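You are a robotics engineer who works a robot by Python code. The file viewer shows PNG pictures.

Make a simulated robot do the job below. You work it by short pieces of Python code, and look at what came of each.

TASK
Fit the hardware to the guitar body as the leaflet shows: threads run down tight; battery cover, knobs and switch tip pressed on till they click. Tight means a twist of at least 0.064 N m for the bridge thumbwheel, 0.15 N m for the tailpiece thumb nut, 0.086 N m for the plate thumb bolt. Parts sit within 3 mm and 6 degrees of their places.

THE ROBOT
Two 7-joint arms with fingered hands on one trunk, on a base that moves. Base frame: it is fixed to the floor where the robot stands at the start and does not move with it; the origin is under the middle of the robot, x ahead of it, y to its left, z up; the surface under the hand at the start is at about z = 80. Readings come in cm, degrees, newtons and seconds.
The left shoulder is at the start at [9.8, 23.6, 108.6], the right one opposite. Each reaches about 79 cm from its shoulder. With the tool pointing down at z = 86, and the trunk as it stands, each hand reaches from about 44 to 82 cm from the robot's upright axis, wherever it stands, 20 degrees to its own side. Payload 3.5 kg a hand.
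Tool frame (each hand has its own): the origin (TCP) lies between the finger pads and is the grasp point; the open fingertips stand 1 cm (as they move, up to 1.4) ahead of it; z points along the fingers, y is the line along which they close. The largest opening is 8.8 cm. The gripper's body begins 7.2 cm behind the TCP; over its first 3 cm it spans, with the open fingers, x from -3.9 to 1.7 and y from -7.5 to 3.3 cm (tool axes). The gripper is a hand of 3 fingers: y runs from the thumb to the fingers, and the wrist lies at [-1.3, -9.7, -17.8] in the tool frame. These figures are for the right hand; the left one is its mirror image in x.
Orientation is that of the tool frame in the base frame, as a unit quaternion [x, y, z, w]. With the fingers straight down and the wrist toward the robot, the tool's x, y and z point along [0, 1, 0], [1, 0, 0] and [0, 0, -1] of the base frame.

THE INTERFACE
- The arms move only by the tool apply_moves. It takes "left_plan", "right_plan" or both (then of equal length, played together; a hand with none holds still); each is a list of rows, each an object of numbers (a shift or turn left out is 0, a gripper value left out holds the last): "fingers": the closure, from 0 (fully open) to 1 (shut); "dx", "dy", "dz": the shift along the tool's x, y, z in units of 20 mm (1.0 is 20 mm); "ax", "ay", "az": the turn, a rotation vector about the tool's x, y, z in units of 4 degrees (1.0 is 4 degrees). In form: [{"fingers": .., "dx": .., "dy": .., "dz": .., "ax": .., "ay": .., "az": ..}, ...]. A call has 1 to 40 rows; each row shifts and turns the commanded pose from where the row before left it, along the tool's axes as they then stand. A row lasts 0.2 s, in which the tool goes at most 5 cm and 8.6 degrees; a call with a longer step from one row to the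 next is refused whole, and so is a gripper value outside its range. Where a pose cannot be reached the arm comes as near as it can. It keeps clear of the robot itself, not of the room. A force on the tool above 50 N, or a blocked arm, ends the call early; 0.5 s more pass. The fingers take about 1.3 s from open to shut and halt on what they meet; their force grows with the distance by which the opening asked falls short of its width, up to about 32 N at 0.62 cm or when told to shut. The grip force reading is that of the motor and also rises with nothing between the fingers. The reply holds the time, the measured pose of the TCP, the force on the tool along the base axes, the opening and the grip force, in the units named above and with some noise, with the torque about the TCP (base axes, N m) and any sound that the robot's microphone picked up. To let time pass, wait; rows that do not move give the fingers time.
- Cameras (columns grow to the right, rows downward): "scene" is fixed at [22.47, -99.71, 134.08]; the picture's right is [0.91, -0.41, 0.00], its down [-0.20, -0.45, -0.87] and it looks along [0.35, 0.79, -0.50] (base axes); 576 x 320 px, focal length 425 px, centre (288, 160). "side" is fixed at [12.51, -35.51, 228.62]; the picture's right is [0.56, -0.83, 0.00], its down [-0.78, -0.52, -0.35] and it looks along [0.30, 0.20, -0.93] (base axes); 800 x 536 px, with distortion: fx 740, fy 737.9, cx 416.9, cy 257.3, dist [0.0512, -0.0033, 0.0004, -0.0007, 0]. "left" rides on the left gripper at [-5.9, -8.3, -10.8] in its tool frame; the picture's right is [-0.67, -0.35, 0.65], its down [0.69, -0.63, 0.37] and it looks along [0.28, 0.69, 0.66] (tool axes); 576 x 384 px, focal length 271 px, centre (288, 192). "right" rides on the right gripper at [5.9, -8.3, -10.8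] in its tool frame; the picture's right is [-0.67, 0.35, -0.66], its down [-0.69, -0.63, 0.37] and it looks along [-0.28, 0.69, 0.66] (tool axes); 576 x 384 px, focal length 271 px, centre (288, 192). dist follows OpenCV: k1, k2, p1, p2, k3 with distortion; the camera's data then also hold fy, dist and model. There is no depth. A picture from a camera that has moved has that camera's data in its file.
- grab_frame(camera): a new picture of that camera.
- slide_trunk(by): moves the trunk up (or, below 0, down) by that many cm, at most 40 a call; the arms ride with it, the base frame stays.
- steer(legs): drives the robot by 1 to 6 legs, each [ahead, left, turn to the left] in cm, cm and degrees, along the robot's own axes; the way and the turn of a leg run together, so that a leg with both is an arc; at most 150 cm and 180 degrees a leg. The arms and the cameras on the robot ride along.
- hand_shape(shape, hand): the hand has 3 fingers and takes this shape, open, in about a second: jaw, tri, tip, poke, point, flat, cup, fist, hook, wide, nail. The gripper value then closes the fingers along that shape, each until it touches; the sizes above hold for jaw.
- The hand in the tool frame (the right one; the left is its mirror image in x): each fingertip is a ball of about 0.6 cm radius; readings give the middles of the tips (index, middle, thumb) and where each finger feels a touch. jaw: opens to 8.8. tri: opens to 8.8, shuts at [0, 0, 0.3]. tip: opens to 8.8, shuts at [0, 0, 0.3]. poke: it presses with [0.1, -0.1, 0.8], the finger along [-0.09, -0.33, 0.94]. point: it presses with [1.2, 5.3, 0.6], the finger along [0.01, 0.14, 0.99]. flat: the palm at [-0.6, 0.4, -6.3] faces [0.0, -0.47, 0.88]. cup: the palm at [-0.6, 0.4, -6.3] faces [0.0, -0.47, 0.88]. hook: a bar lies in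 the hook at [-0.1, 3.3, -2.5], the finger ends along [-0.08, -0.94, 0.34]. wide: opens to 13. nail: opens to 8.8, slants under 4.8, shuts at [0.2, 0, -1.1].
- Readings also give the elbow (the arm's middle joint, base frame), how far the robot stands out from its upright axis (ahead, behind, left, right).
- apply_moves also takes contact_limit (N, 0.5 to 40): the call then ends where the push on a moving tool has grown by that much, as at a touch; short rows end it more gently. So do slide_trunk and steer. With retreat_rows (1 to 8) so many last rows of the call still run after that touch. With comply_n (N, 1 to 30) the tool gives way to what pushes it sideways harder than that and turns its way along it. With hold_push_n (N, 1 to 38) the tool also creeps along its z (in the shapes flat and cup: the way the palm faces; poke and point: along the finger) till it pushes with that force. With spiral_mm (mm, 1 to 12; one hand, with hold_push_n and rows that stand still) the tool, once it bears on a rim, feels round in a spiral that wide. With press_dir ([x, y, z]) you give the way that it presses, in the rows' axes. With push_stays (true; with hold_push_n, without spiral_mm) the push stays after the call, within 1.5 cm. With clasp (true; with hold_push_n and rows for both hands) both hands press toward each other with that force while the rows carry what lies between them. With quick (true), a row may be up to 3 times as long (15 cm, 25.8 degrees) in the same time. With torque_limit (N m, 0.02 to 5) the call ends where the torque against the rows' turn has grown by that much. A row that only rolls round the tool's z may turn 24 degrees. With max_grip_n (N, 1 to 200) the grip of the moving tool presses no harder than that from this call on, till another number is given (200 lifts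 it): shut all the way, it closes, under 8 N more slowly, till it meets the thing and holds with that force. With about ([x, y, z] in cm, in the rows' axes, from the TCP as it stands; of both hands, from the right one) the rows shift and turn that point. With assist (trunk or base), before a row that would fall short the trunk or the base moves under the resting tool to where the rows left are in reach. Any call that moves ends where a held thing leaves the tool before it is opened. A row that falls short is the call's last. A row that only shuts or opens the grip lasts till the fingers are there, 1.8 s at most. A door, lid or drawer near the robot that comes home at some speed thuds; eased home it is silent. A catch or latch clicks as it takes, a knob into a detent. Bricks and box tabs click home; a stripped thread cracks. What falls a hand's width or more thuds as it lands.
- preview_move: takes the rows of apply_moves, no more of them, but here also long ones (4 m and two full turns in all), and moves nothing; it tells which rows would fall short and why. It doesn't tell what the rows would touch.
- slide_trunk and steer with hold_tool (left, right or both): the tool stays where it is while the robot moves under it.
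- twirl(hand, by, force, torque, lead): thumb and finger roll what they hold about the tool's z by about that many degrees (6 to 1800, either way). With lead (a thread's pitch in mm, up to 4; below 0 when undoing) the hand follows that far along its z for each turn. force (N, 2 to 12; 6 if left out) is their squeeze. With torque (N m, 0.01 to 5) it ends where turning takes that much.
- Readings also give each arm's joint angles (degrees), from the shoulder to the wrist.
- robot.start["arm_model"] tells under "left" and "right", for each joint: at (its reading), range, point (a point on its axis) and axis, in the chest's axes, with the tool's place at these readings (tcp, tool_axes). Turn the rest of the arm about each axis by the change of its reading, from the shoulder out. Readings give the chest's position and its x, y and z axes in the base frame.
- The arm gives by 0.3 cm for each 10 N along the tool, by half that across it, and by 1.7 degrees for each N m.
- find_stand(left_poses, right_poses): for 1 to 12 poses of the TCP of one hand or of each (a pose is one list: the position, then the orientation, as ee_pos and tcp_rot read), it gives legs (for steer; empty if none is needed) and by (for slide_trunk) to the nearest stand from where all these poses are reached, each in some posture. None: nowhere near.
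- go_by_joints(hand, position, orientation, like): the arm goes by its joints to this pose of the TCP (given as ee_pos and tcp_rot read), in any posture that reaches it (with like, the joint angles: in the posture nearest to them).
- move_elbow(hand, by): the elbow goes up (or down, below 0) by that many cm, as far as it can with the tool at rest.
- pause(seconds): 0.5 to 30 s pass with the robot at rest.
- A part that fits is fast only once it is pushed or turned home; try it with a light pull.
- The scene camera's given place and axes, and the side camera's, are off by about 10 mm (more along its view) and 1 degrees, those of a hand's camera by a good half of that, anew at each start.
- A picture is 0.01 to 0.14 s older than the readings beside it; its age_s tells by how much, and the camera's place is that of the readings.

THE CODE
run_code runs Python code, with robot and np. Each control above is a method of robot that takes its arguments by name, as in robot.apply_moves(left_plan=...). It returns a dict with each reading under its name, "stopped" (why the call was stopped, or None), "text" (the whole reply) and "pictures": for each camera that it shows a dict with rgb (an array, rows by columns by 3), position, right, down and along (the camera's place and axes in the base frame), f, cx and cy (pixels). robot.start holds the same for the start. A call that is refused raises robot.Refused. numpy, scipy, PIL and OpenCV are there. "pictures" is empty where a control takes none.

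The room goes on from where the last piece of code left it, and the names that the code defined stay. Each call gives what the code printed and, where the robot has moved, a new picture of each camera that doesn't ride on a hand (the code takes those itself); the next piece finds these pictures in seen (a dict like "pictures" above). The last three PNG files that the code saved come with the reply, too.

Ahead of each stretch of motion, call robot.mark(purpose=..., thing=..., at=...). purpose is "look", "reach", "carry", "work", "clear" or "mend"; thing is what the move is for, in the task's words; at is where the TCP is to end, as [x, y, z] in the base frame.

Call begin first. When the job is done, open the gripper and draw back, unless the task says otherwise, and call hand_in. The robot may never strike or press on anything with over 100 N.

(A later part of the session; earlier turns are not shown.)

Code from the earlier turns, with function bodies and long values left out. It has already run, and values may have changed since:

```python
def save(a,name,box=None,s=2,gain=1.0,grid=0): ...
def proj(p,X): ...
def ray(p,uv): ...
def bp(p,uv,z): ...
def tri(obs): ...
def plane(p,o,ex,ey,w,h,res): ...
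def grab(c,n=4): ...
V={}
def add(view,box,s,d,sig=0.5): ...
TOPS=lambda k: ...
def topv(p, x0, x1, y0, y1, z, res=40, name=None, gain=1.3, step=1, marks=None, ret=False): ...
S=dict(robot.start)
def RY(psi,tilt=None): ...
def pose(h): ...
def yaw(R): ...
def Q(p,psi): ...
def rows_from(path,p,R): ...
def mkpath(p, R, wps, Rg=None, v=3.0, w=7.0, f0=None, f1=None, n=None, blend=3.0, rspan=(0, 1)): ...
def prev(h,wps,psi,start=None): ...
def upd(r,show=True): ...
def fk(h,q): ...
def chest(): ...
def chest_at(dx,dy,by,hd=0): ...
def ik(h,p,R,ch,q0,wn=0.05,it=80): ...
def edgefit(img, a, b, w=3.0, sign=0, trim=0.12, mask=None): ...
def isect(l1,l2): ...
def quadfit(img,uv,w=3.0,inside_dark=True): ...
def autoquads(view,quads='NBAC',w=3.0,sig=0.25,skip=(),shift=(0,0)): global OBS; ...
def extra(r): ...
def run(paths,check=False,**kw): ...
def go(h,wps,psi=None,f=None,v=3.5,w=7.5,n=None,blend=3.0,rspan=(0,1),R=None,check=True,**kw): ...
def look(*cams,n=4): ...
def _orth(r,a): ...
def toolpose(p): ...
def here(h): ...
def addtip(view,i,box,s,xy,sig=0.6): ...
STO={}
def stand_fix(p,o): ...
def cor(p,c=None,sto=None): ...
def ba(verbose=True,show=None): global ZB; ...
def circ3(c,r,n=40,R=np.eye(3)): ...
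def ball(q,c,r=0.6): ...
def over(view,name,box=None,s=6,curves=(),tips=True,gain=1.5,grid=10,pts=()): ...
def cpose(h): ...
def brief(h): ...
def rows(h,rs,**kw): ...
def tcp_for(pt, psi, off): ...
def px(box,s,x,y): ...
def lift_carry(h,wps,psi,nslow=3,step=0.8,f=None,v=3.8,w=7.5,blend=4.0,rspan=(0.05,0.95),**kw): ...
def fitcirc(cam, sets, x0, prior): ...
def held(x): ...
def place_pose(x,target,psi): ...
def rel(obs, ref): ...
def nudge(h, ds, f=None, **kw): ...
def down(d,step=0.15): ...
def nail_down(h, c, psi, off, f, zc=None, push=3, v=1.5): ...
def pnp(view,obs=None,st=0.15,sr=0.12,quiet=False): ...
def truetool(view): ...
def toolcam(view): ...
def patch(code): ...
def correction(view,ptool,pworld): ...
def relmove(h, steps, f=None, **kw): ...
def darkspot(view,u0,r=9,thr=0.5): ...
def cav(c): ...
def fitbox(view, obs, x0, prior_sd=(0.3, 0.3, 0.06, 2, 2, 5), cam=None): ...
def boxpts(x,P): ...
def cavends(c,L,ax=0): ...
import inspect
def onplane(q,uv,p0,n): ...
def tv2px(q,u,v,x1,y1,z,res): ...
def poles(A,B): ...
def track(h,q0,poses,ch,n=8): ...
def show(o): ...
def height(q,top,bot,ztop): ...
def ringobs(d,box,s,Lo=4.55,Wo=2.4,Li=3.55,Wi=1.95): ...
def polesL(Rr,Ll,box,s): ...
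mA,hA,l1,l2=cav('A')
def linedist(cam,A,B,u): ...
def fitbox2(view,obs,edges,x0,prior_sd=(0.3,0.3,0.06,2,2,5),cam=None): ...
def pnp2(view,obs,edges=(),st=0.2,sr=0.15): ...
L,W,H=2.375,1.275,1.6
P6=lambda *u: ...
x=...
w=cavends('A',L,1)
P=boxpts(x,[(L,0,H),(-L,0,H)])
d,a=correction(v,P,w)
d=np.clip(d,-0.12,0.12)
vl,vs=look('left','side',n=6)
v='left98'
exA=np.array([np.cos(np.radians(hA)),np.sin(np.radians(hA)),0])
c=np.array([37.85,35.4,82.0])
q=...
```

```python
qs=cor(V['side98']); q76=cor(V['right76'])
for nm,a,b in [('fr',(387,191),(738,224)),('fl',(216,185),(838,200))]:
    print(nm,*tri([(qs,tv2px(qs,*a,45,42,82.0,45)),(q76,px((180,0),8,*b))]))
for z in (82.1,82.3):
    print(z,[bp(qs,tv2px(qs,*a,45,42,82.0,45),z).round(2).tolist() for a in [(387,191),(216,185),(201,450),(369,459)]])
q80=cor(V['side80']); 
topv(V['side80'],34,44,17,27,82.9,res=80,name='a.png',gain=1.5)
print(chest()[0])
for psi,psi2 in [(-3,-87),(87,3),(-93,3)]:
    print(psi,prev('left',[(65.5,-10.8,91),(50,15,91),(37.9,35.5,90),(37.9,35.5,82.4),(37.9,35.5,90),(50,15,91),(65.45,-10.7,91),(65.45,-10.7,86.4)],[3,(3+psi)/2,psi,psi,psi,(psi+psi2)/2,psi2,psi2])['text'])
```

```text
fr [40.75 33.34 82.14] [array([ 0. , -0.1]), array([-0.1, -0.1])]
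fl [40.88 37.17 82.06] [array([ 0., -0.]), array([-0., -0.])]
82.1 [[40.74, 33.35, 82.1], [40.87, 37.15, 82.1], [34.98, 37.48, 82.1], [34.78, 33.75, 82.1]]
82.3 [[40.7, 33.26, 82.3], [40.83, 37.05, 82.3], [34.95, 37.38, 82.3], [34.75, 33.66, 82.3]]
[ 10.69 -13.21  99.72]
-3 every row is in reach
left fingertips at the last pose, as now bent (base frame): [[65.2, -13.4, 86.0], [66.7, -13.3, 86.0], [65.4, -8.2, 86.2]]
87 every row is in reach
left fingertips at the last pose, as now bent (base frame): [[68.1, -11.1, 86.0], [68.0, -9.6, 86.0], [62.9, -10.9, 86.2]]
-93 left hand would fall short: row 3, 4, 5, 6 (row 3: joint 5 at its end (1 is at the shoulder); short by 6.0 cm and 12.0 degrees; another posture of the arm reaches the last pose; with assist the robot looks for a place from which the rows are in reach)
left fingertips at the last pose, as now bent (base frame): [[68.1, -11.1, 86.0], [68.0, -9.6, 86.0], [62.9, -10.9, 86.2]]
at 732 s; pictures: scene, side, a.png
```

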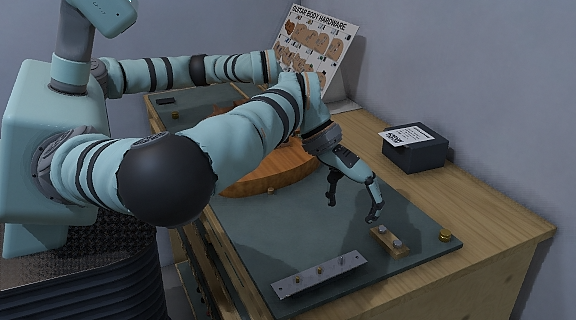

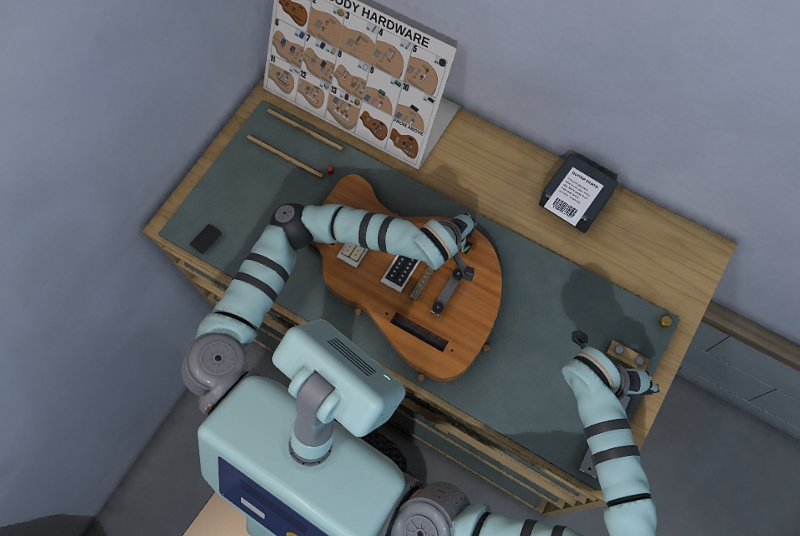

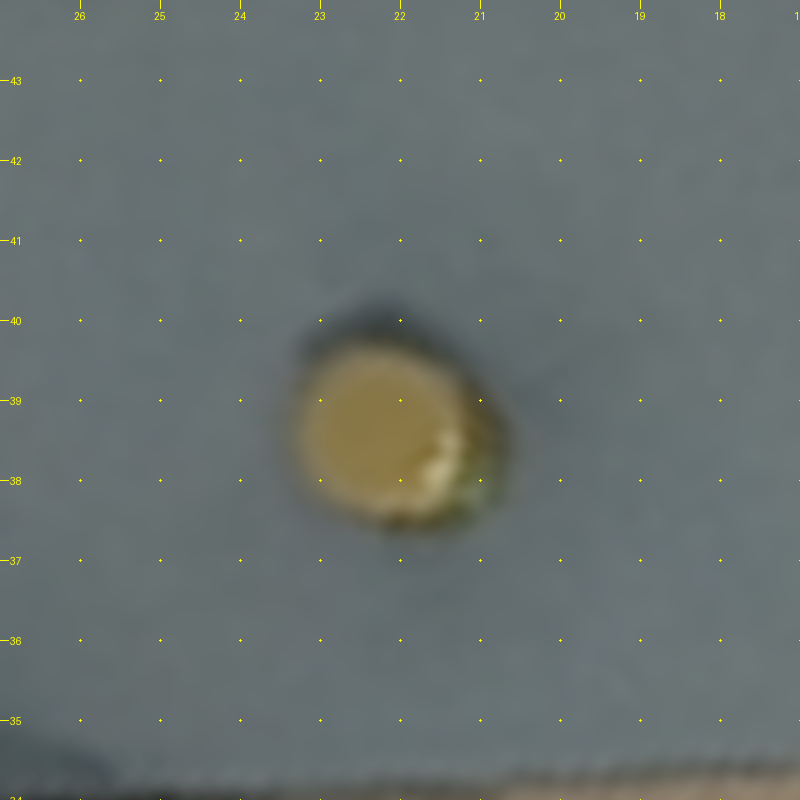

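```python
print(prev('right',[(48.55,-54.5,90),(48.55,-54.5,83.5),(48.55,-54.5,92),(46,-30,93),(45,-14.1,92),(45,-14.1,86.4)],[-84.5,-84.5,-84.5,-30,3.1,3.1])['text'])
qR=np.array(S['right_joint angles']); qL=np.array(S['left_joint angles']); print(qR,qL)
cp,cR=chest()
for dx,dy in [(0,0),(-4,0),(-6,0),(-6,3),(-5,4),(-8,2)]:
    ch=(cp+[dx,dy,0],cR); print((dx,dy))
    for o in track('right',qR,[((48.55,-54.5,83.5),-84.5),((45,-14.1,86.4),3.1),((64.4,-49,84),0),((44.6,-6.6,87),40),((75.2,-54.2,83),0)],ch): show(o)
    print('  L')
    for o in track('left',qL,[((50,15,91),45),((37.9,35.5,82.4),87),((50,15,91),45),((65.45,-10.7,86.4),3),((65.65,22.9,83),0),((44.8,-9.6,88),-30),((38.6,22.2,83),-40)],ch): show(o)
    for o in track('left',qL,[((50,15,91),0),((37.9,35.5,82.4),-3),((50,15,91),-45),((65.45,-10.7,86.4),-87)],ch)[1::2]: show(o)
```

```text
every row is in reach
right fingertips at the last pose, as now bent (base frame): [[48.4, -13.4, 86.1], [48.5, -14.8, 86.0], [41.6, -14.2, 86.2]]
[ 143.9   98.9 -114.1  120.3  110.7 -111.5  136.3] [  97.4   36.3  -55.    94.5   88.1 -119.1  113.1]
(0, 0)
    [127, 100, -114, 128, 115, -122, 171] 2.52 2.52 [26.0, -64.0, 110.0] 1
    [135, 45, -93, 135, 101, -97, 149] 0.0 2.15 [43.0, -41.0, 115.0] 9
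    [96, 93, -79, 105, 91, -60, 60] 0.0 0.0 [29.0, -63.0, 106.0] 39
    [116, 41, -74, 127, 91, -90, 104] 0.0 0.0 [46.0, -41.0, 107.0] 17
    [89, 73, -63, 66, 100, -64, 33] 0.0 0.0 [37.0, -59.0, 101.0] 64
  L
    [129, 91, -94, 137, 119, -120, 156] 0.0 0.0 [30.0, 35.0, 112.0] 7
    [93, 127, -87, 141, 101, -109, 162] 0.0 1.26 [12.0, 38.0, 110.0] 3
    [115, 91, -77, 137, 122, -128, 159] 0.0 1.0 [31.0, 35.0, 110.0] 7
    [113, 44, -79, 95, 92, -96, 112] 0.0 0.0 [46.0, 17.0, 105.0] 49
    [86, 90, -67, 101, 91, -62, 58] 0.0 0.0 [30.0, 37.0, 104.0] 43
    [111, 59, -69, 141, 96, -96, 110] 0.0 0.0 [43.0, 25.0, 106.0] 3
    [85, 140, -86, 142, 134, -36, -28] 0.0 12.13 [7.0, 36.0, 113.0] 2
    [87, 146, -97, 131, 118, -29, -2] 1.78 1.78 [4.0, 34.0, 113.0] 1
    [99, 42, -57, 72, 130, -86, -14] 0.0 0.0 [46.0, 18.0, 99.0] 34
(-4, 0)
    [123, 94, -109, 119, 114, -119, 171] 0.84 0.84 [25.0, -62.0, 110.0] 1
    [128, 47, -89, 128, 99, -100, 141] 0.0 0.48 [40.0, -43.0, 112.0] 16
    [94, 86, -74, 94, 94, -62, 55] 0.0 0.0 [29.0, -62.0, 104.0] 50
    [113, 41, -73, 120, 90, -87, 95] 0.0 0.0 [42.0, -42.0, 105.0] 24
    [92, 63, -60, 47, 100, -66, 23] 0.0 0.0 [37.0, -55.0, 99.0] 45
  L
    [125, 87, -91, 129, 115, -118, 151] 0.0 0.0 [28.0, 34.0, 111.0] 15
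    [98, 119, -90, 134, 104, -113, 163] 0.0 0.0 [12.0, 39.0, 109.0] 9
    [120, 87, -85, 129, 116, -121, 152] 0.0 0.0 [28.0, 34.0, 110.0] 15
    [112, 40, -77, 84, 90, -93, 103] 0.0 0.0 [42.0, 15.0, 104.0] 58
    [86, 82, -64, 90, 92, -65, 53] 0.0 0.0 [29.0, 35.0, 102.0] 54
    [108, 59, -68, 133, 94, -92, 100] 0.0 0.0 [39.0, 25.0, 105.0] 11
    [81, 132, -79, 136, 132, -35, -23] 0.0 3.61 [7.0, 37.0, 113.0] 8
    [81, 140, -90, 127, 115, -27, 5] 0.0 0.0 [3.0, 35.0, 113.0] 7
    [100, 34, -51, 54, 129, -93, -20] 0.0 0.0 [43.0, 14.0, 98.0] 35
(-6, 0)
    [120, 91, -106, 114, 114, -119, 171] 0.04 0.04 [25.0, -62.0, 109.0] 1
    [125, 47, -87, 125, 98, -100, 136] 0.0 0.0 [38.0, -44.0, 111.0] 19
    [93, 82, -72, 88, 94, -63, 52] 0.0 0.0 [28.0, -61.0, 103.0] 56
    [112, 41, -72, 117, 90, -86, 90] 0.0 0.0 [40.0, -42.0, 104.0] 27
    [95, 55, -57, 32, 100, -67, 15] 0.0 0.0 [37.0, -51.0, 99.0] 30
  L
    [123, 85, -89, 124, 114, -118, 148] 0.0 0.0 [27.0, 33.0, 111.0] 20
    [100, 116, -91, 130, 105, -114, 163] 0.0 0.0 [12.0, 39.0, 109.0] 9
    [121, 85, -87, 124, 114, -119, 148] 0.0 0.0 [27.0, 33.0, 111.0] 20
    [112, 38, -76, 77, 89, -91, 98] 0.0 0.0 [40.0, 14.0, 104.0] 58
    [87, 78, -63, 84, 93, -66, 50] 0.0 0.0 [29.0, 34.0, 101.0] 60
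    [106, 59, -67, 130, 94, -91, 96] 0.0 0.0 [37.0, 25.0, 105.0] 14
    [79, 128, -76, 133, 131, -36, -20] 0.0 0.0 [7.0, 38.0, 112.0] 11
    [77, 136, -85, 125, 114, -27, 7] 0.0 0.0 [3.0, 36.0, 114.0] 11
    [102, 29, -47, 43, 128, -97, -25] 0.0 0.0 [41.0, 11.0, 99.0] 36
(-6, 3)
    [114, 95, -101, 112, 111, -118, 165] 0.0 0.0 [23.0, -60.0, 108.0] 7
    [122, 53, -85, 129, 97, -101, 134] 0.0 0.0 [37.0, -44.0, 110.0] 15
    [91, 84, -70, 85, 97, -62, 45] 0.0 0.0 [27.0, -59.0, 103.0] 59
    [110, 47, -71, 121, 91, -85, 88] 0.0 0.0 [39.0, -42.0, 104.0] 23
    [100, 49, -56, 11, 105, -67, -1] 0.09 0.09 [39.0, -45.0, 100.0] 9
  L
    [128, 80, -94, 124, 116, -117, 153] 0.0 0.0 [29.0, 34.0, 112.0] 19
    [109, 112, -98, 134, 109, -120, 171] 0.55 0.58 [14.0, 42.0, 108.0] 1
    [129, 79, -96, 124, 116, -116, 152] 0.0 0.62 [29.0, 34.0, 113.0] 20
    [114, 33, -78, 73, 90, -91, 99] 0.0 0.0 [41.0, 15.0, 104.0] 56
    [89, 76, -65, 87, 90, -68, 56] 0.0 0.0 [30.0, 36.0, 101.0] 57
    [109, 53, -69, 126, 93, -92, 99] 0.0 0.0 [38.0, 25.0, 105.0] 18
    [75, 126, -69, 137, 122, -34, -8] 0.0 0.5 [8.0, 41.0, 112.0] 7
    [73, 137, -80, 130, 103, -25, 21] 0.0 0.0 [3.0, 39.0, 115.0] 10
    [104, 23, -45, 37, 124, -97, -25] 0.0 0.0 [41.0, 12.0, 99.0] 35
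(-5, 4)
    [113, 97, -99, 114, 110, -117, 164] 0.0 0.0 [23.0, -60.0, 108.0] 8
    [122, 55, -85, 132, 98, -102, 136] 0.0 0.0 [38.0, -44.0, 110.0] 12
    [91, 86, -71, 87, 98, -60, 45] 0.0 0.0 [27.0, -58.0, 104.0] 57
    [110, 49, -71, 124, 91, -85, 90] 0.0 0.0 [40.0, -42.0, 105.0] 20
    [95, 56, -55, 25, 104, -67, 6] 0.0 0.0 [38.0, -48.0, 100.0] 23
  L
    [131, 78, -96, 125, 117, -117, 156] 0.0 0.0 [30.0, 35.0, 113.0] 16
    [113, 113, -102, 136, 110, -122, 171] 1.93 1.99 [15.0, 43.0, 108.0] 1
    [133, 78, -99, 125, 117, -115, 155] 0.0 2.05 [30.0, 34.0, 114.0] 17
    [115, 32, -79, 74, 90, -91, 101] 0.0 0.0 [42.0, 15.0, 105.0] 55
    [90, 77, -66, 90, 89, -68, 60] 0.0 0.0 [31.0, 38.0, 102.0] 54
    [111, 51, -70, 127, 94, -93, 102] 0.0 0.0 [39.0, 25.0, 106.0] 17
    [73, 127, -67, 140, 119, -32, -5] 0.0 3.02 [9.0, 41.0, 113.0] 4
    [73, 138, -81, 134, 100, -25, 25] 0.0 0.0 [4.0, 39.0, 115.0] 9
    [103, 25, -46, 43, 124, -96, -22] 0.0 0.0 [42.0, 13.0, 99.0] 40
(-8, 2)
    [116, 90, -102, 108, 111, -117, 165] 0.0 0.0 [23.0, -60.0, 109.0] 7
    [121, 51, -85, 124, 96, -100, 131] 0.0 0.0 [36.0, -44.0, 109.0] 20
    [92, 79, -69, 80, 97, -63, 45] 0.0 0.0 [27.0, -58.0, 103.0] 64
    [109, 45, -71, 116, 90, -84, 84] 0.0 0.0 [38.0, -43.0, 104.0] 28
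    [101, 45, -55, 8, 103, -66, -2] 2.04 2.04 [37.0, -44.0, 100.0] 6
  L
    [124, 79, -91, 119, 114, -117, 148] 0.0 0.0 [27.0, 33.0, 111.0] 24
    [108, 110, -97, 128, 108, -118, 169] 0.0 0.0 [13.0, 41.0, 108.0] 3
    [125, 79, -93, 119, 113, -116, 148] 0.0 0.0 [27.0, 33.0, 112.0] 24
    [113, 32, -76, 67, 88, -89, 93] 0.0 0.0 [39.0, 13.0, 103.0] 55
    [89, 73, -63, 79, 92, -68, 51] 0.0 0.0 [29.0, 34.0, 100.0] 65
    [107, 55, -68, 123, 93, -91, 94] 0.0 0.0 [36.0, 25.0, 104.0] 21
    [73, 123, -67, 132, 125, -35, -10] 0.0 0.0 [8.0, 40.0, 112.0] 12
    [70, 133, -77, 126, 107, -26, 19] 0.0 0.0 [3.0, 38.0, 114.0] 14
    [112, 15, -41, 11, 123, -100, -39] 0.13 0.13 [38.0, 5.0, 102.0] 9
at 732 s; pictures: scene, side
```

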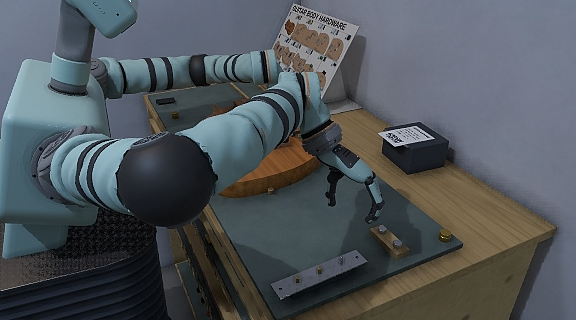

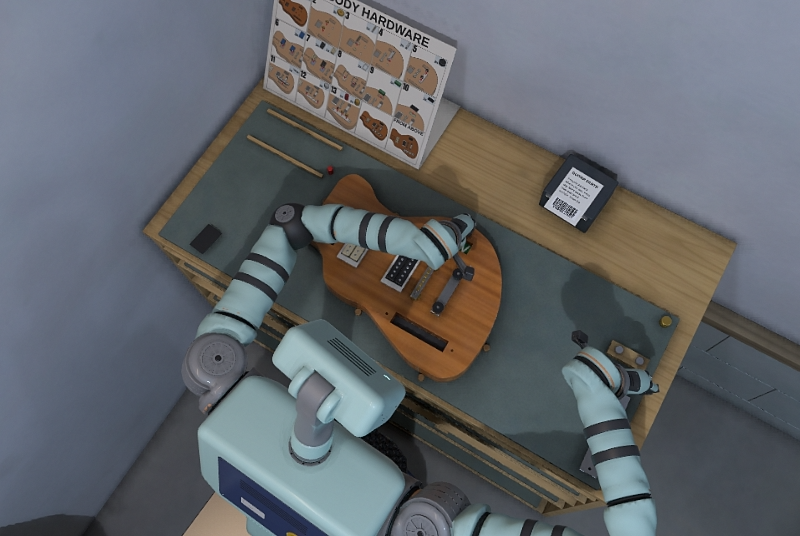

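```python
for psi in (-70,-50,-30,0):
    r_=prev('left',[(65.5,-10.8,91),(50,15,91),(38.6,22.2,90),(38.6,22.2,82.6),(38.6,22.2,92),(45,-14.1,92),(45,-14.1,87)],[3,psi/2,psi,psi,psi,-40,-40]); print(psi,r_['text'].split('\n')[0])
for psi in (-60,-30,0):
    r_=prev('left',[(65.5,-10.8,91),(65.65,22.9,90),(65.65,22.9,83),(65.65,22.9,92),(44.8,-9.6,92),(44.8,-9.6,87.3)],[3,0,0,0,psi,psi]); print('tip',psi,r_['text'].split('\n')[0])
```

```text
-70 every row is in reach
-50 left hand would fall short: row 6, 7 (row 6: joint 2 at its end (1 is at the shoulder); short by 5.5 cm and 1.0 degrees; another posture of the arm reaches the last pose; with assist the robot looks for a place from which the rows are in reach)
-30 left hand would fall short: row 6, 7 (row 6: joint 4 at its end (1 is at the shoulder); short by 27.7 cm and 7.0 degrees; another posture of the arm reaches the last pose; with assist the robot looks for a place from which the rows are in reach)
0 left hand would fall short: row 3, 4, 5, 6, 7 (row 3: joint 4 at its end (1 is at the shoulder); short by 5.2 cm and 0.0 degrees; another posture of the arm reaches the last pose; with assist the robot looks for a place from which the rows are in reach)
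tip -60 every row is in reach
tip -30 every row is in reach
tip 0 every row is in reach
at 732 s; pictures: scene, side
```

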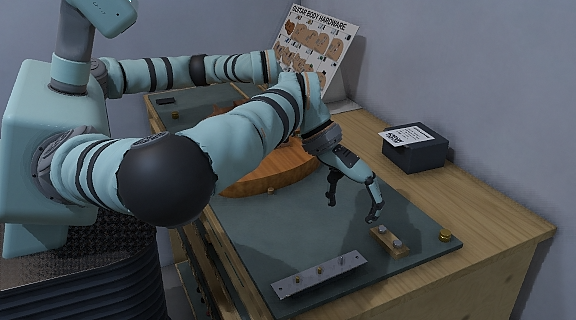

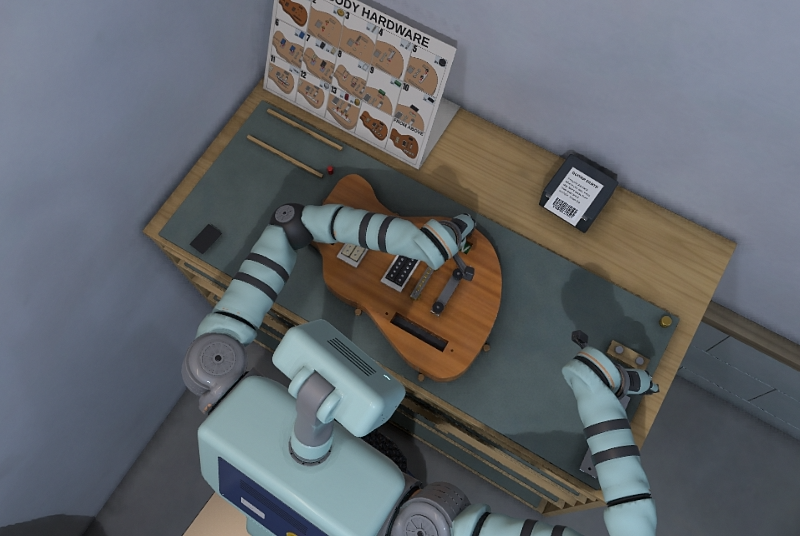

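```python
print([k for k in V if k.startswith('side')][:4])
save(V['side0'],'a.png',None,1.4,1.3); save(V['side98'],'b.png',None,1.4,1.3)
print([l for l in S['text'].split('\n') if 'stands' in l or 'base' in l or 'trunk' in l])
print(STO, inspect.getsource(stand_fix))
```

```text
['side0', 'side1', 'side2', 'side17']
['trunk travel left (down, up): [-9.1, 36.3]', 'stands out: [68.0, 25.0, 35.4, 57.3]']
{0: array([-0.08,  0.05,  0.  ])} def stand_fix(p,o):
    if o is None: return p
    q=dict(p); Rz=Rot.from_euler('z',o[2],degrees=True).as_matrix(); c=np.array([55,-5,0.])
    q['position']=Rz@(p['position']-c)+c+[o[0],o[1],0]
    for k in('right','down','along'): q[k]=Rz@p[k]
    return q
at 732 s; pictures: a.png, b.png
```

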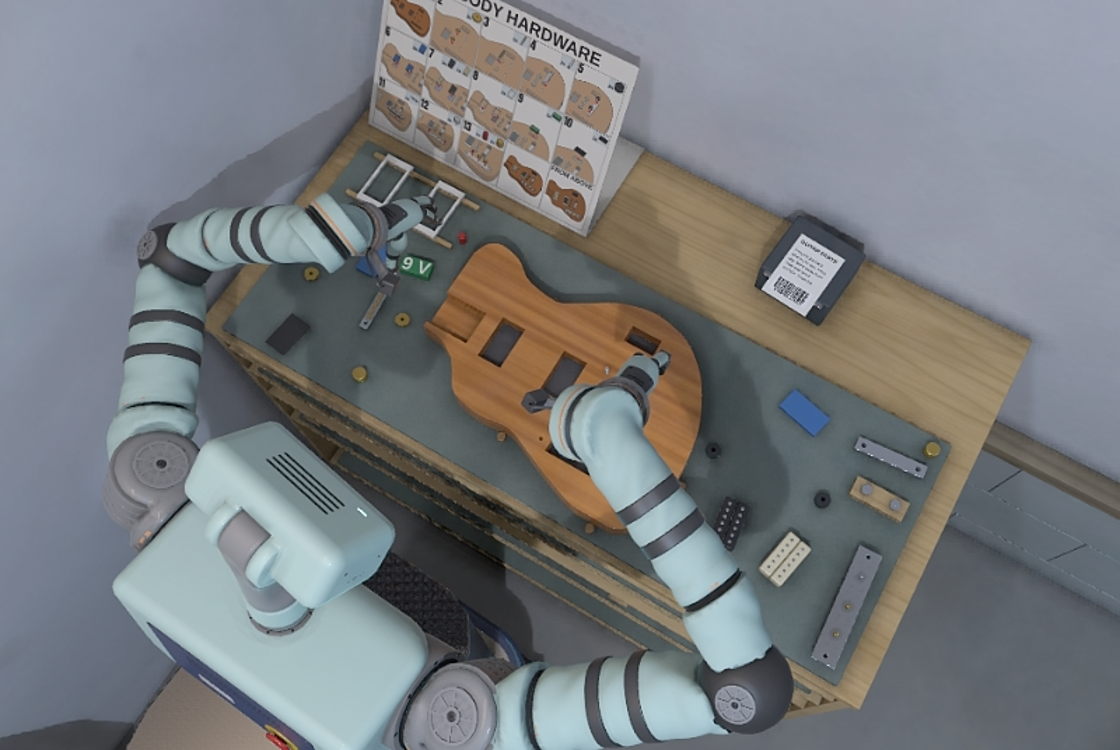

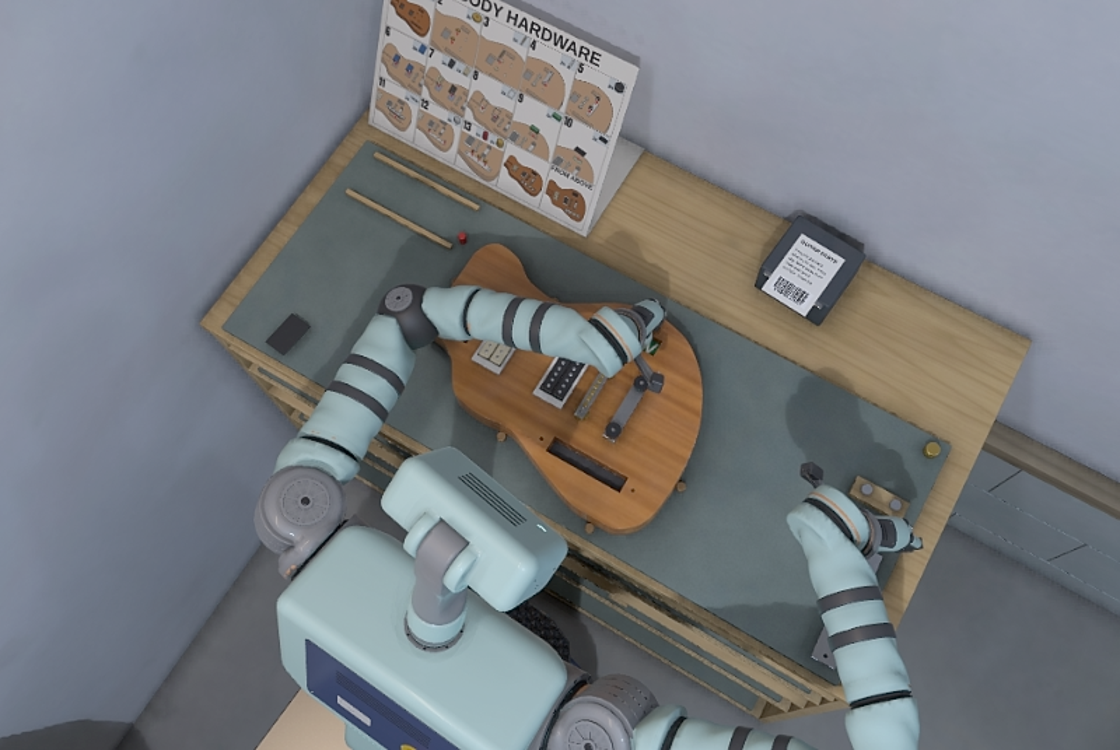

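```python
cc=np.array([37.84,35.43,82.1]); hc=-3.2
t=tcp_for([cc[0],cc[1],0],hc+90,[0.12,-0.05,0])
tp_=tcp_for([48.55,-54.5,0],-84.5,[-0.12,-0.05,0])
robot.mark(purpose='reach',thing='battery cover',at=[t[0],t[1],82.3])
pl,Rl=here('left'); pr,Rr=here('right')
pathL=[(pl+[0,0,0.8],Rl,None),(pl+[0,0,2.2],Rl,None)]+mkpath(pl+[0,0,2.2],Rl,[(pl[0],pl[1],91),(56,14,91),(t[0]+5,t[1],88),(t[0]+5,t[1],86)],RY(hc+90),v=3.8,f1=0.6,blend=5,rspan=(0.1,0.95))
n=len(pathL); print(n)
pathR=mkpath(pr,Rr,[(tp_[0]+5,tp_[1],88.5)],RY(-84.5),n=n,f1=0.42)
r=run({'left':pathL,'right':pathR},True)
r=upd(robot.steer(legs=[[-5,0,0]])); STAND=2; brief('left'); brief('right'); extra(r)
vl,vr,vs=look('left','right','side',n=5); save(V[vl],'a.png',None,2,1.8); save(V[vr],'b.png',None,2,1.5)
```

```text
21
left t=737.3 pos [42.84 35.29 85.89] (read [42.79, 35.34, 85.77] ) yaw 86.8 tilt [ 0.2 -0. ] F [-0.5, 0.0, -1.4] T [0.0, -0.02, 0.0] w 5.04 grip 0.0 tips [[-0.54, 3.16, 0.39], [1.06, 3.22, 0.41], [-0.03, -3.13, 0.23]] q [93, 120, -77, 133, 113, -119, 163] el [16.0, 39.0, 110.0]
right t=737.3 pos [ 53.74 -54.68  88.62] (read [53.83, -54.52, 88.64] ) yaw -84.4 tilt [-0.1 -0.4] F [0.7, 0.5, 0.7] T [-0.05, 0.0, 0.01] w 5.06 grip 0.0 tips [[0.49, 3.19, 0.35], [-0.95, 3.17, 0.22], [0.02, -3.16, 0.22]] q [142, 93, -123, 115, 121, -121, 169] el [28.0, -61.0, 113.0]
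  >> left joints allow a turn about the tool's z of: [160.0, 0.0]
  >> right joints allow a turn about the tool's z of: [0.0, -150.0]
left t=738.8 pos [37.84 35.24 85.81] (read [37.82, 35.15, 85.73] ) yaw 86.8 tilt [ 0.1 -0.1] F [-0.6, 0.0, 0.3] T [0.0, 0.0, 0.01] w 5.04 grip 0.1 tips [[-0.54, 3.16, 0.39], [1.06, 3.22, 0.41], [-0.03, -3.13, 0.23]] q [93, 120, -77, 133, 113, -118, 163] el [10.0, 39.0, 110.0]
right t=738.8 pos [ 48.91 -54.59  88.52] (read [48.74, -54.44, 88.25] ) yaw -84.5 tilt [ 0.  -0.4] F [0.0, -0.3, -0.2] T [0.03, 0.02, 0.02] w 5.06 grip 0.1 tips [[0.49, 3.19, 0.35], [-0.95, 3.17, 0.22], [0.02, -3.16, 0.22]] q [142, 93, -123, 115, 121, -121, 169] el [24.0, -61.0, 113.0]
views ['left99', 'right99', 'side99']
at 739 s; pictures: scene, side, a.png, b.png
```

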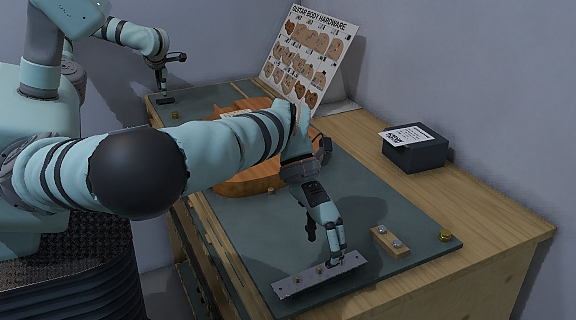

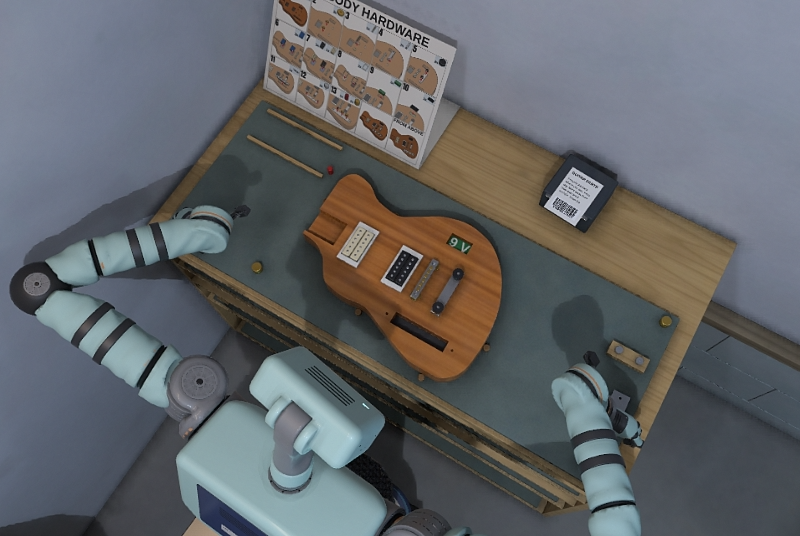

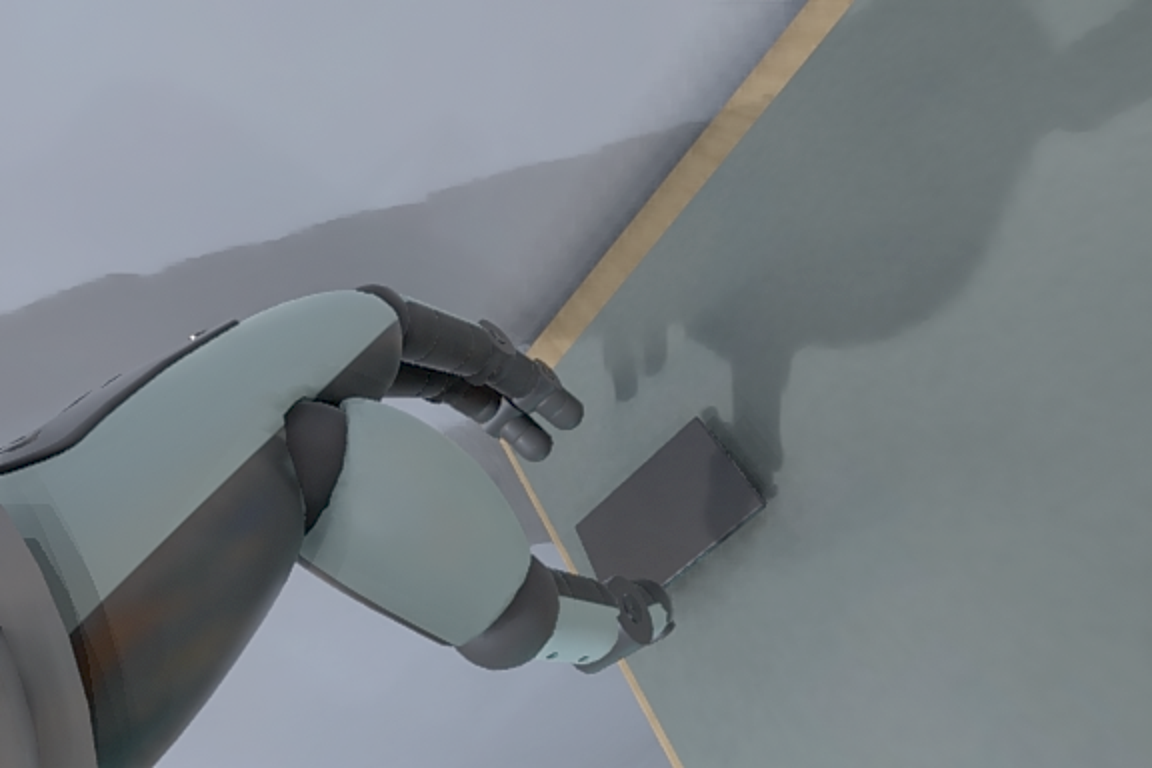

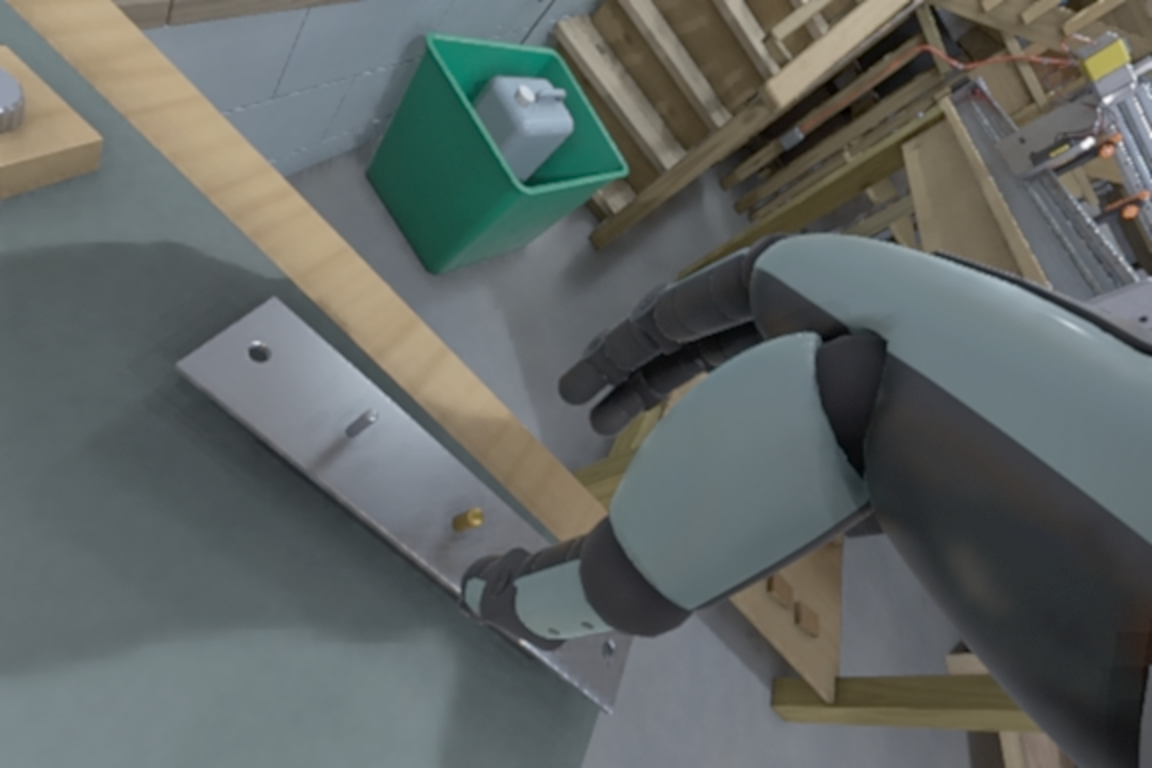

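```python
save(V['left99'],'a.png',(275,195,400,310),8,2.0,10)
```

```text
at 739 s; pictures: a.png
```

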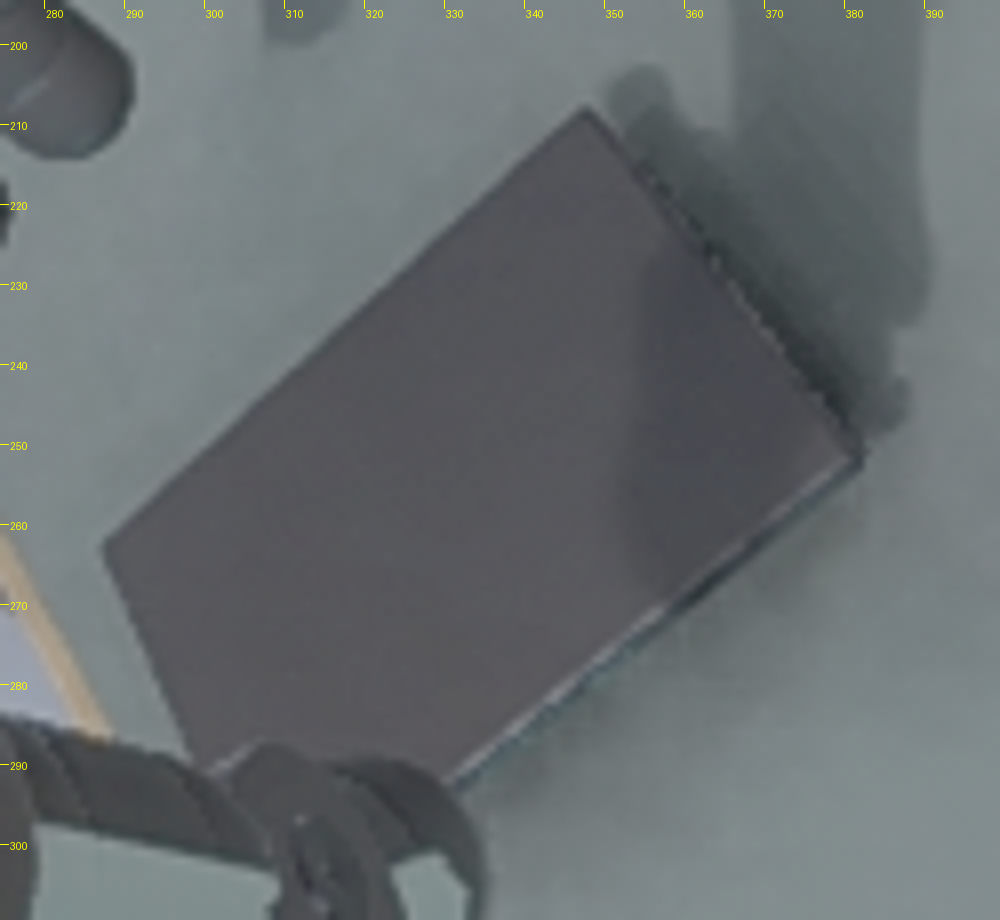

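```python
v='left99'; tc=toolcam(v); P8=lambda *u:px((275,195),8,*u)
for zc in (81.9,82.0,82.1,82.2,82.3):
    z=85.79-zc
    a,b,c,e,f_=[bp(tc,P8(*u),z) for u in [(586,104),(852,452),(101,545),(445,772),(197,765)]]
    print(zc,a.round(2),b.round(2),c.round(2),e.round(2),f_.round(2),'L %.2f W %.2f'%(np.linalg.norm(a-c),np.linalg.norm(a-b)))
b=bp(tc,P8(852,452),3.69)
for t_ in (0.15,0.2,0.25,0.3): print(t_,(proj(tc,b+[0,0,t_])[0]+0.5-[275,195])*8)
```

```text
81.9 [-3.04  2.27  3.89] [-3.03 -1.45  3.89] [2.95 2.3  3.89] [ 0.97 -1.36  3.89] [2.96 0.03 3.89] L 5.99 W 3.72
82.0 [-3.06  2.2   3.79] [-3.05 -1.49  3.79] [2.89 2.23 3.79] [ 0.93 -1.41  3.79] [ 2.9  -0.02  3.79] L 5.95 W 3.70
82.1 [-3.08  2.13  3.69] [-3.07 -1.54  3.69] [2.83 2.16 3.69] [ 0.88 -1.46  3.69] [ 2.84 -0.08  3.69] L 5.91 W 3.67
82.2 [-3.1   2.06  3.59] [-3.09 -1.58  3.59] [2.77 2.1  3.59] [ 0.83 -1.5   3.59] [ 2.78 -0.13  3.59] L 5.87 W 3.65
82.3 [-3.12  1.99  3.49] [-3.11 -1.63  3.49] [2.71 2.03 3.49] [ 0.79 -1.55  3.49] [ 2.72 -0.19  3.49] L 5.83 W 3.62
0.15 [860.9  456.75]
0.2 [863.84 458.32]
0.25 [866.76 459.88]
0.3 [869.68 461.43]
at 739 s; pictures: none, as the robot has not moved
```

```python
p,R=here('left'); d=R@np.array([-0.24,0.37,0]); print(d)
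r=relmove('left',[((d[0]*0.4,d[1]*0.4,-0.6),-0.2),((d[0]*0.4,d[1]*0.4,-1.0),-0.2),((d[0]*0.2,d[1]*0.2,-0.9),-0.2),((0,0,-0.5),0)])
r=relmove('left',[((0,0,-0.13),0)]*4,contact_limit=1.8)
vl=look('left',n=4); over(vl,'a.png',(230,160,390,330),5.5,gain=2.0)
```

```text
[ 0.26  0.36 -0.  ]
left t=740.0 pos [38.13 35.57 82.81] (read [38.16, 35.62, 82.81] ) yaw 86.5 tilt [ 0.1 -0.1] F [-0.5, -0.1, 0.0] T [-0.02, 0.05, -0.02] w 5.04 grip 0.1 tips [[-0.54, 3.16, 0.39], [1.06, 3.22, 0.41], [-0.03, -3.13, 0.23]] q [90, 119, -80, 133, 106, -112, 162] el [12.0, 39.0, 110.0]
  >> left joints allow a turn about the tool's z of: [170.0, 0.0]
left t=741.0 pos [38.14 35.55 82.3 ] (read [37.99, 35.48, 82.39] ) yaw 86.4 tilt [ 0.1 -0.1] F [0.1, -0.5, 0.2] T [-0.02, -0.01, 0.0] w 5.04 grip 0.0 tips [[-0.54, 3.16, 0.39], [1.06, 3.22, 0.41], [-0.03, -3.13, 0.23]] q [90, 119, -80, 133, 105, -111, 162] el [11.0, 39.0, 109.0]
  >> left joints allow a turn about the tool's z of: [80.0, 0.0]
views ['left100']
at 741 s; pictures: scene, side, a.png
```

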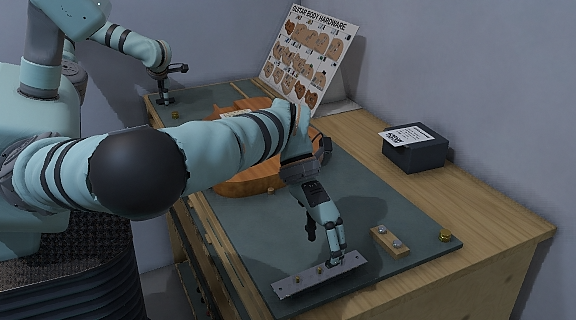

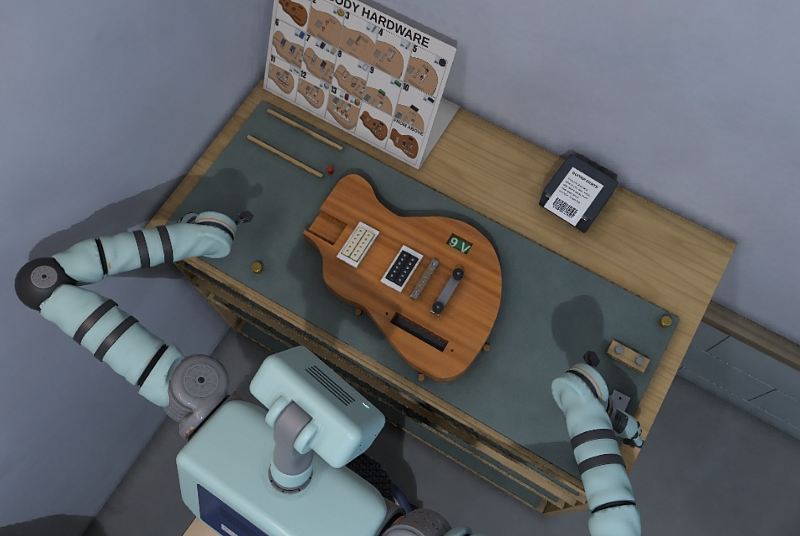

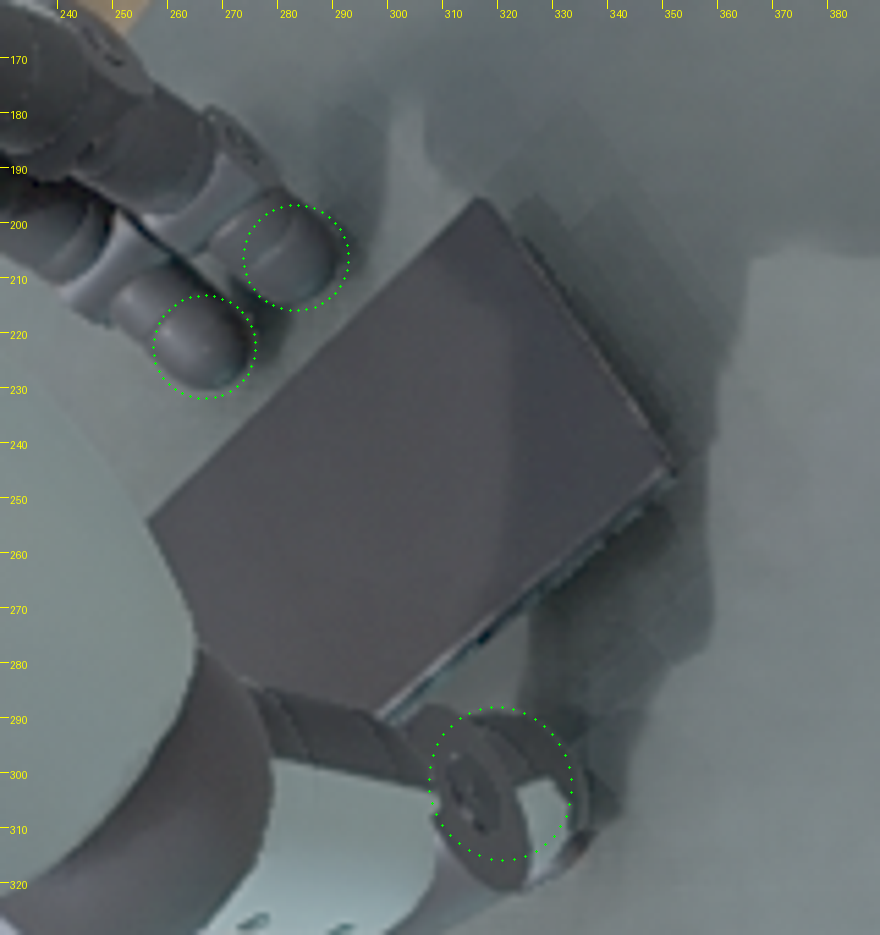

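```python
r=relmove('left',[((0,0,-0.06),0)]*2,contact_limit=1.8)
r=rows('left',[dict(fingers=1.0),{},{}],max_grip_n=5)
vl=look('left',n=4); over(vl,'a.png',(230,160,390,330),5.5,gain=2.0)
```

```text
left t=741.9 pos [38.19 35.59 82.18] (read [38.07, 35.47, 82.28] ) yaw 86.3 tilt [ 0.1 -0.1] F [-0.6, -1.1, 1.3] T [0.03, 0.05, 0.04] w 5.04 grip 0.1 tips [[-0.54, 3.16, 0.39], [0.99, 3.26, 0.35], [-0.03, -3.13, 0.23]] q [89, 118, -80, 133, 104, -111, 162] el [12.0, 39.0, 110.0]
  >> left_touch: [-, [0.66, 3.22, 1.05], -]
  >> left joints allow a turn about the tool's z of: [80.0, 0.0]
left t=743.5 pos [38.18 35.59 82.17] (read [38.05, 35.46, 82.27] ) yaw 86.3 tilt [ 0.2 -0.1] F [0.0, 0.5, 1.8] T [0.03, -0.05, -0.02] w 3.42 grip 5.4 tips [[-0.56, 2.22, 0.31], [0.96, 2.33, 0.31], [0.06, -2.37, 0.18]] q [89, 118, -80, 133, 104, -111, 162] el [12.0, 39.0, 110.0]
  >> left_mean force: [-0.12, 1.19, 1.79]
  >> left_touch: [[-0.61, 1.9, 0.55], [0.87, 1.93, 0.41], [0.0, -2.09, 0.24]]
  >> right_mean force: [0.18, -0.02, 0.04]
  >> left joints allow a turn about the tool's z of: [80.0, 0.0]
views ['left101']
at 744 s; pictures: scene, side, a.png
```

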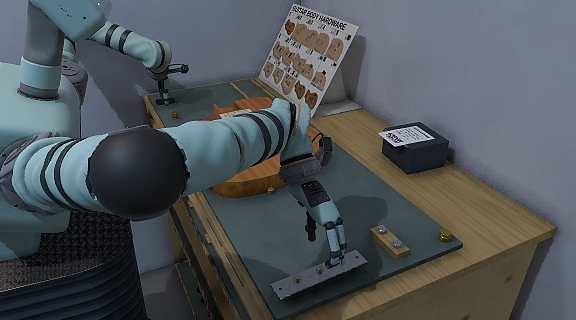

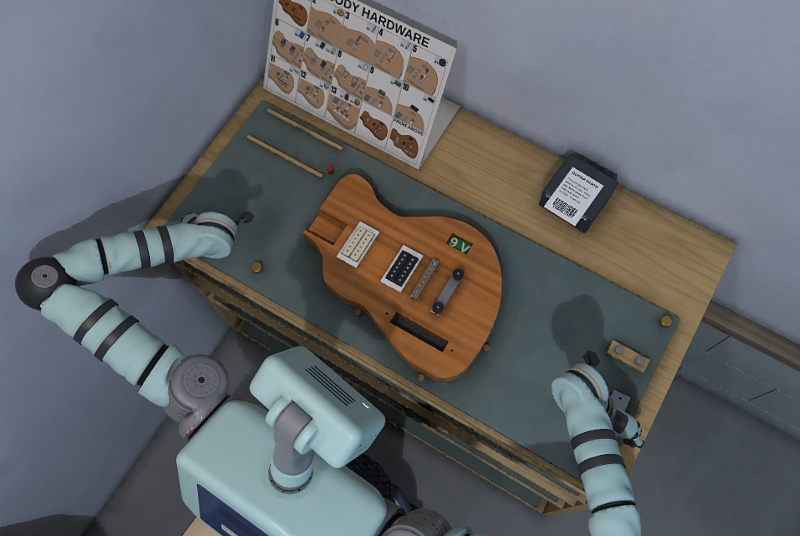

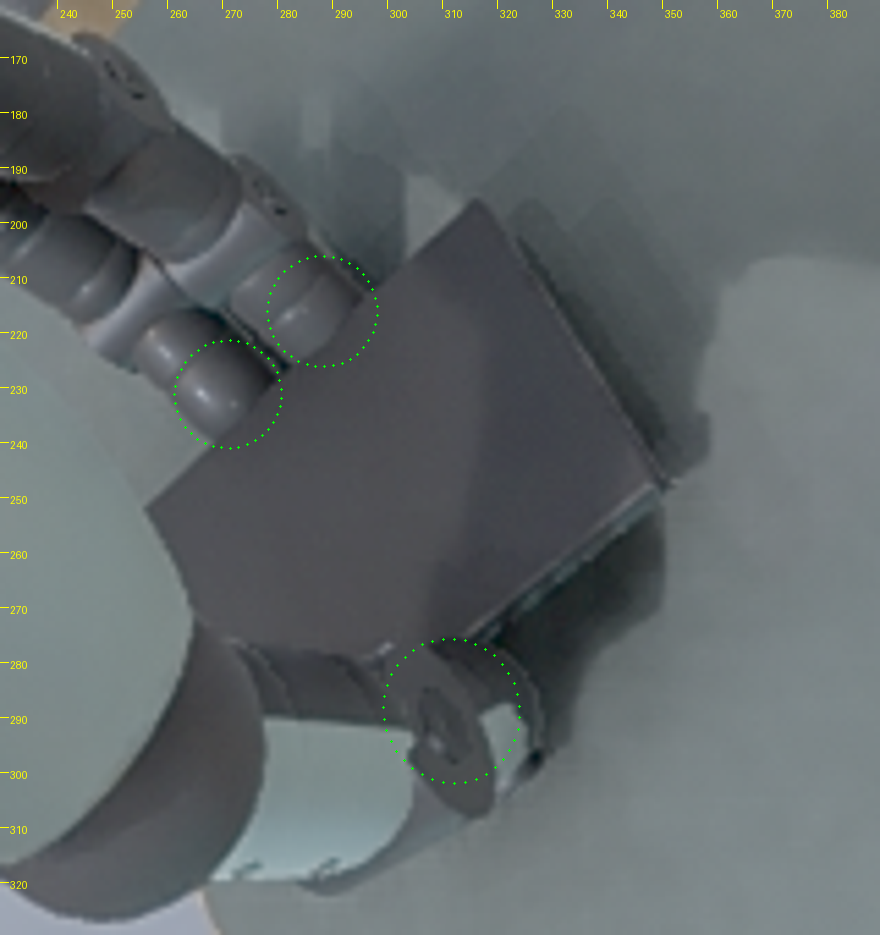

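```python
t=tcp_for([mA[0],mA[1],0],3.0,[0.15,-0.08,0])
robot.mark(purpose='carry',thing='battery cover',at=[t[0],t[1],86.45])
r=lift_carry('left',[90.0,(56,14,90.5),(t[0],t[1],90.5),(t[0],t[1],88.0)],3.0,nslow=3,step=0.6,v=3.5,blend=4)
vl=look('left',n=6); over(vl,'a.png',(230,160,390,330),5.5,gain=2.0,tips=False); save(V[vl],'b.png',None,2,1.4)
```

```text
left t=749.5 pos [ 65.29 -10.9   88.  ] (read [65.35, -10.87, 88.1] ) yaw 2.9 tilt [-0.1 -0.1] F [0.6, 0.4, 0.1] T [-0.03, -0.02, -0.03] w 3.38 grip 5.2 tips [[-0.51, 2.1, 0.26], [0.95, 2.35, 0.5], [0.14, -2.55, 0.23]] q [102, 35, -57, 81, 85, -109, 101] el [41.0, 15.0, 99.0]
  >> left_touch: [[-0.43, 1.75, 0.33], [0.93, 1.81, 0.41], [-0.03, -1.97, 0.14]]
  >> left joints allow a turn about the tool's z of: [110.0, -70.0]
views ['left102']
at 750 s; pictures: scene, side, a.png, b.png
```

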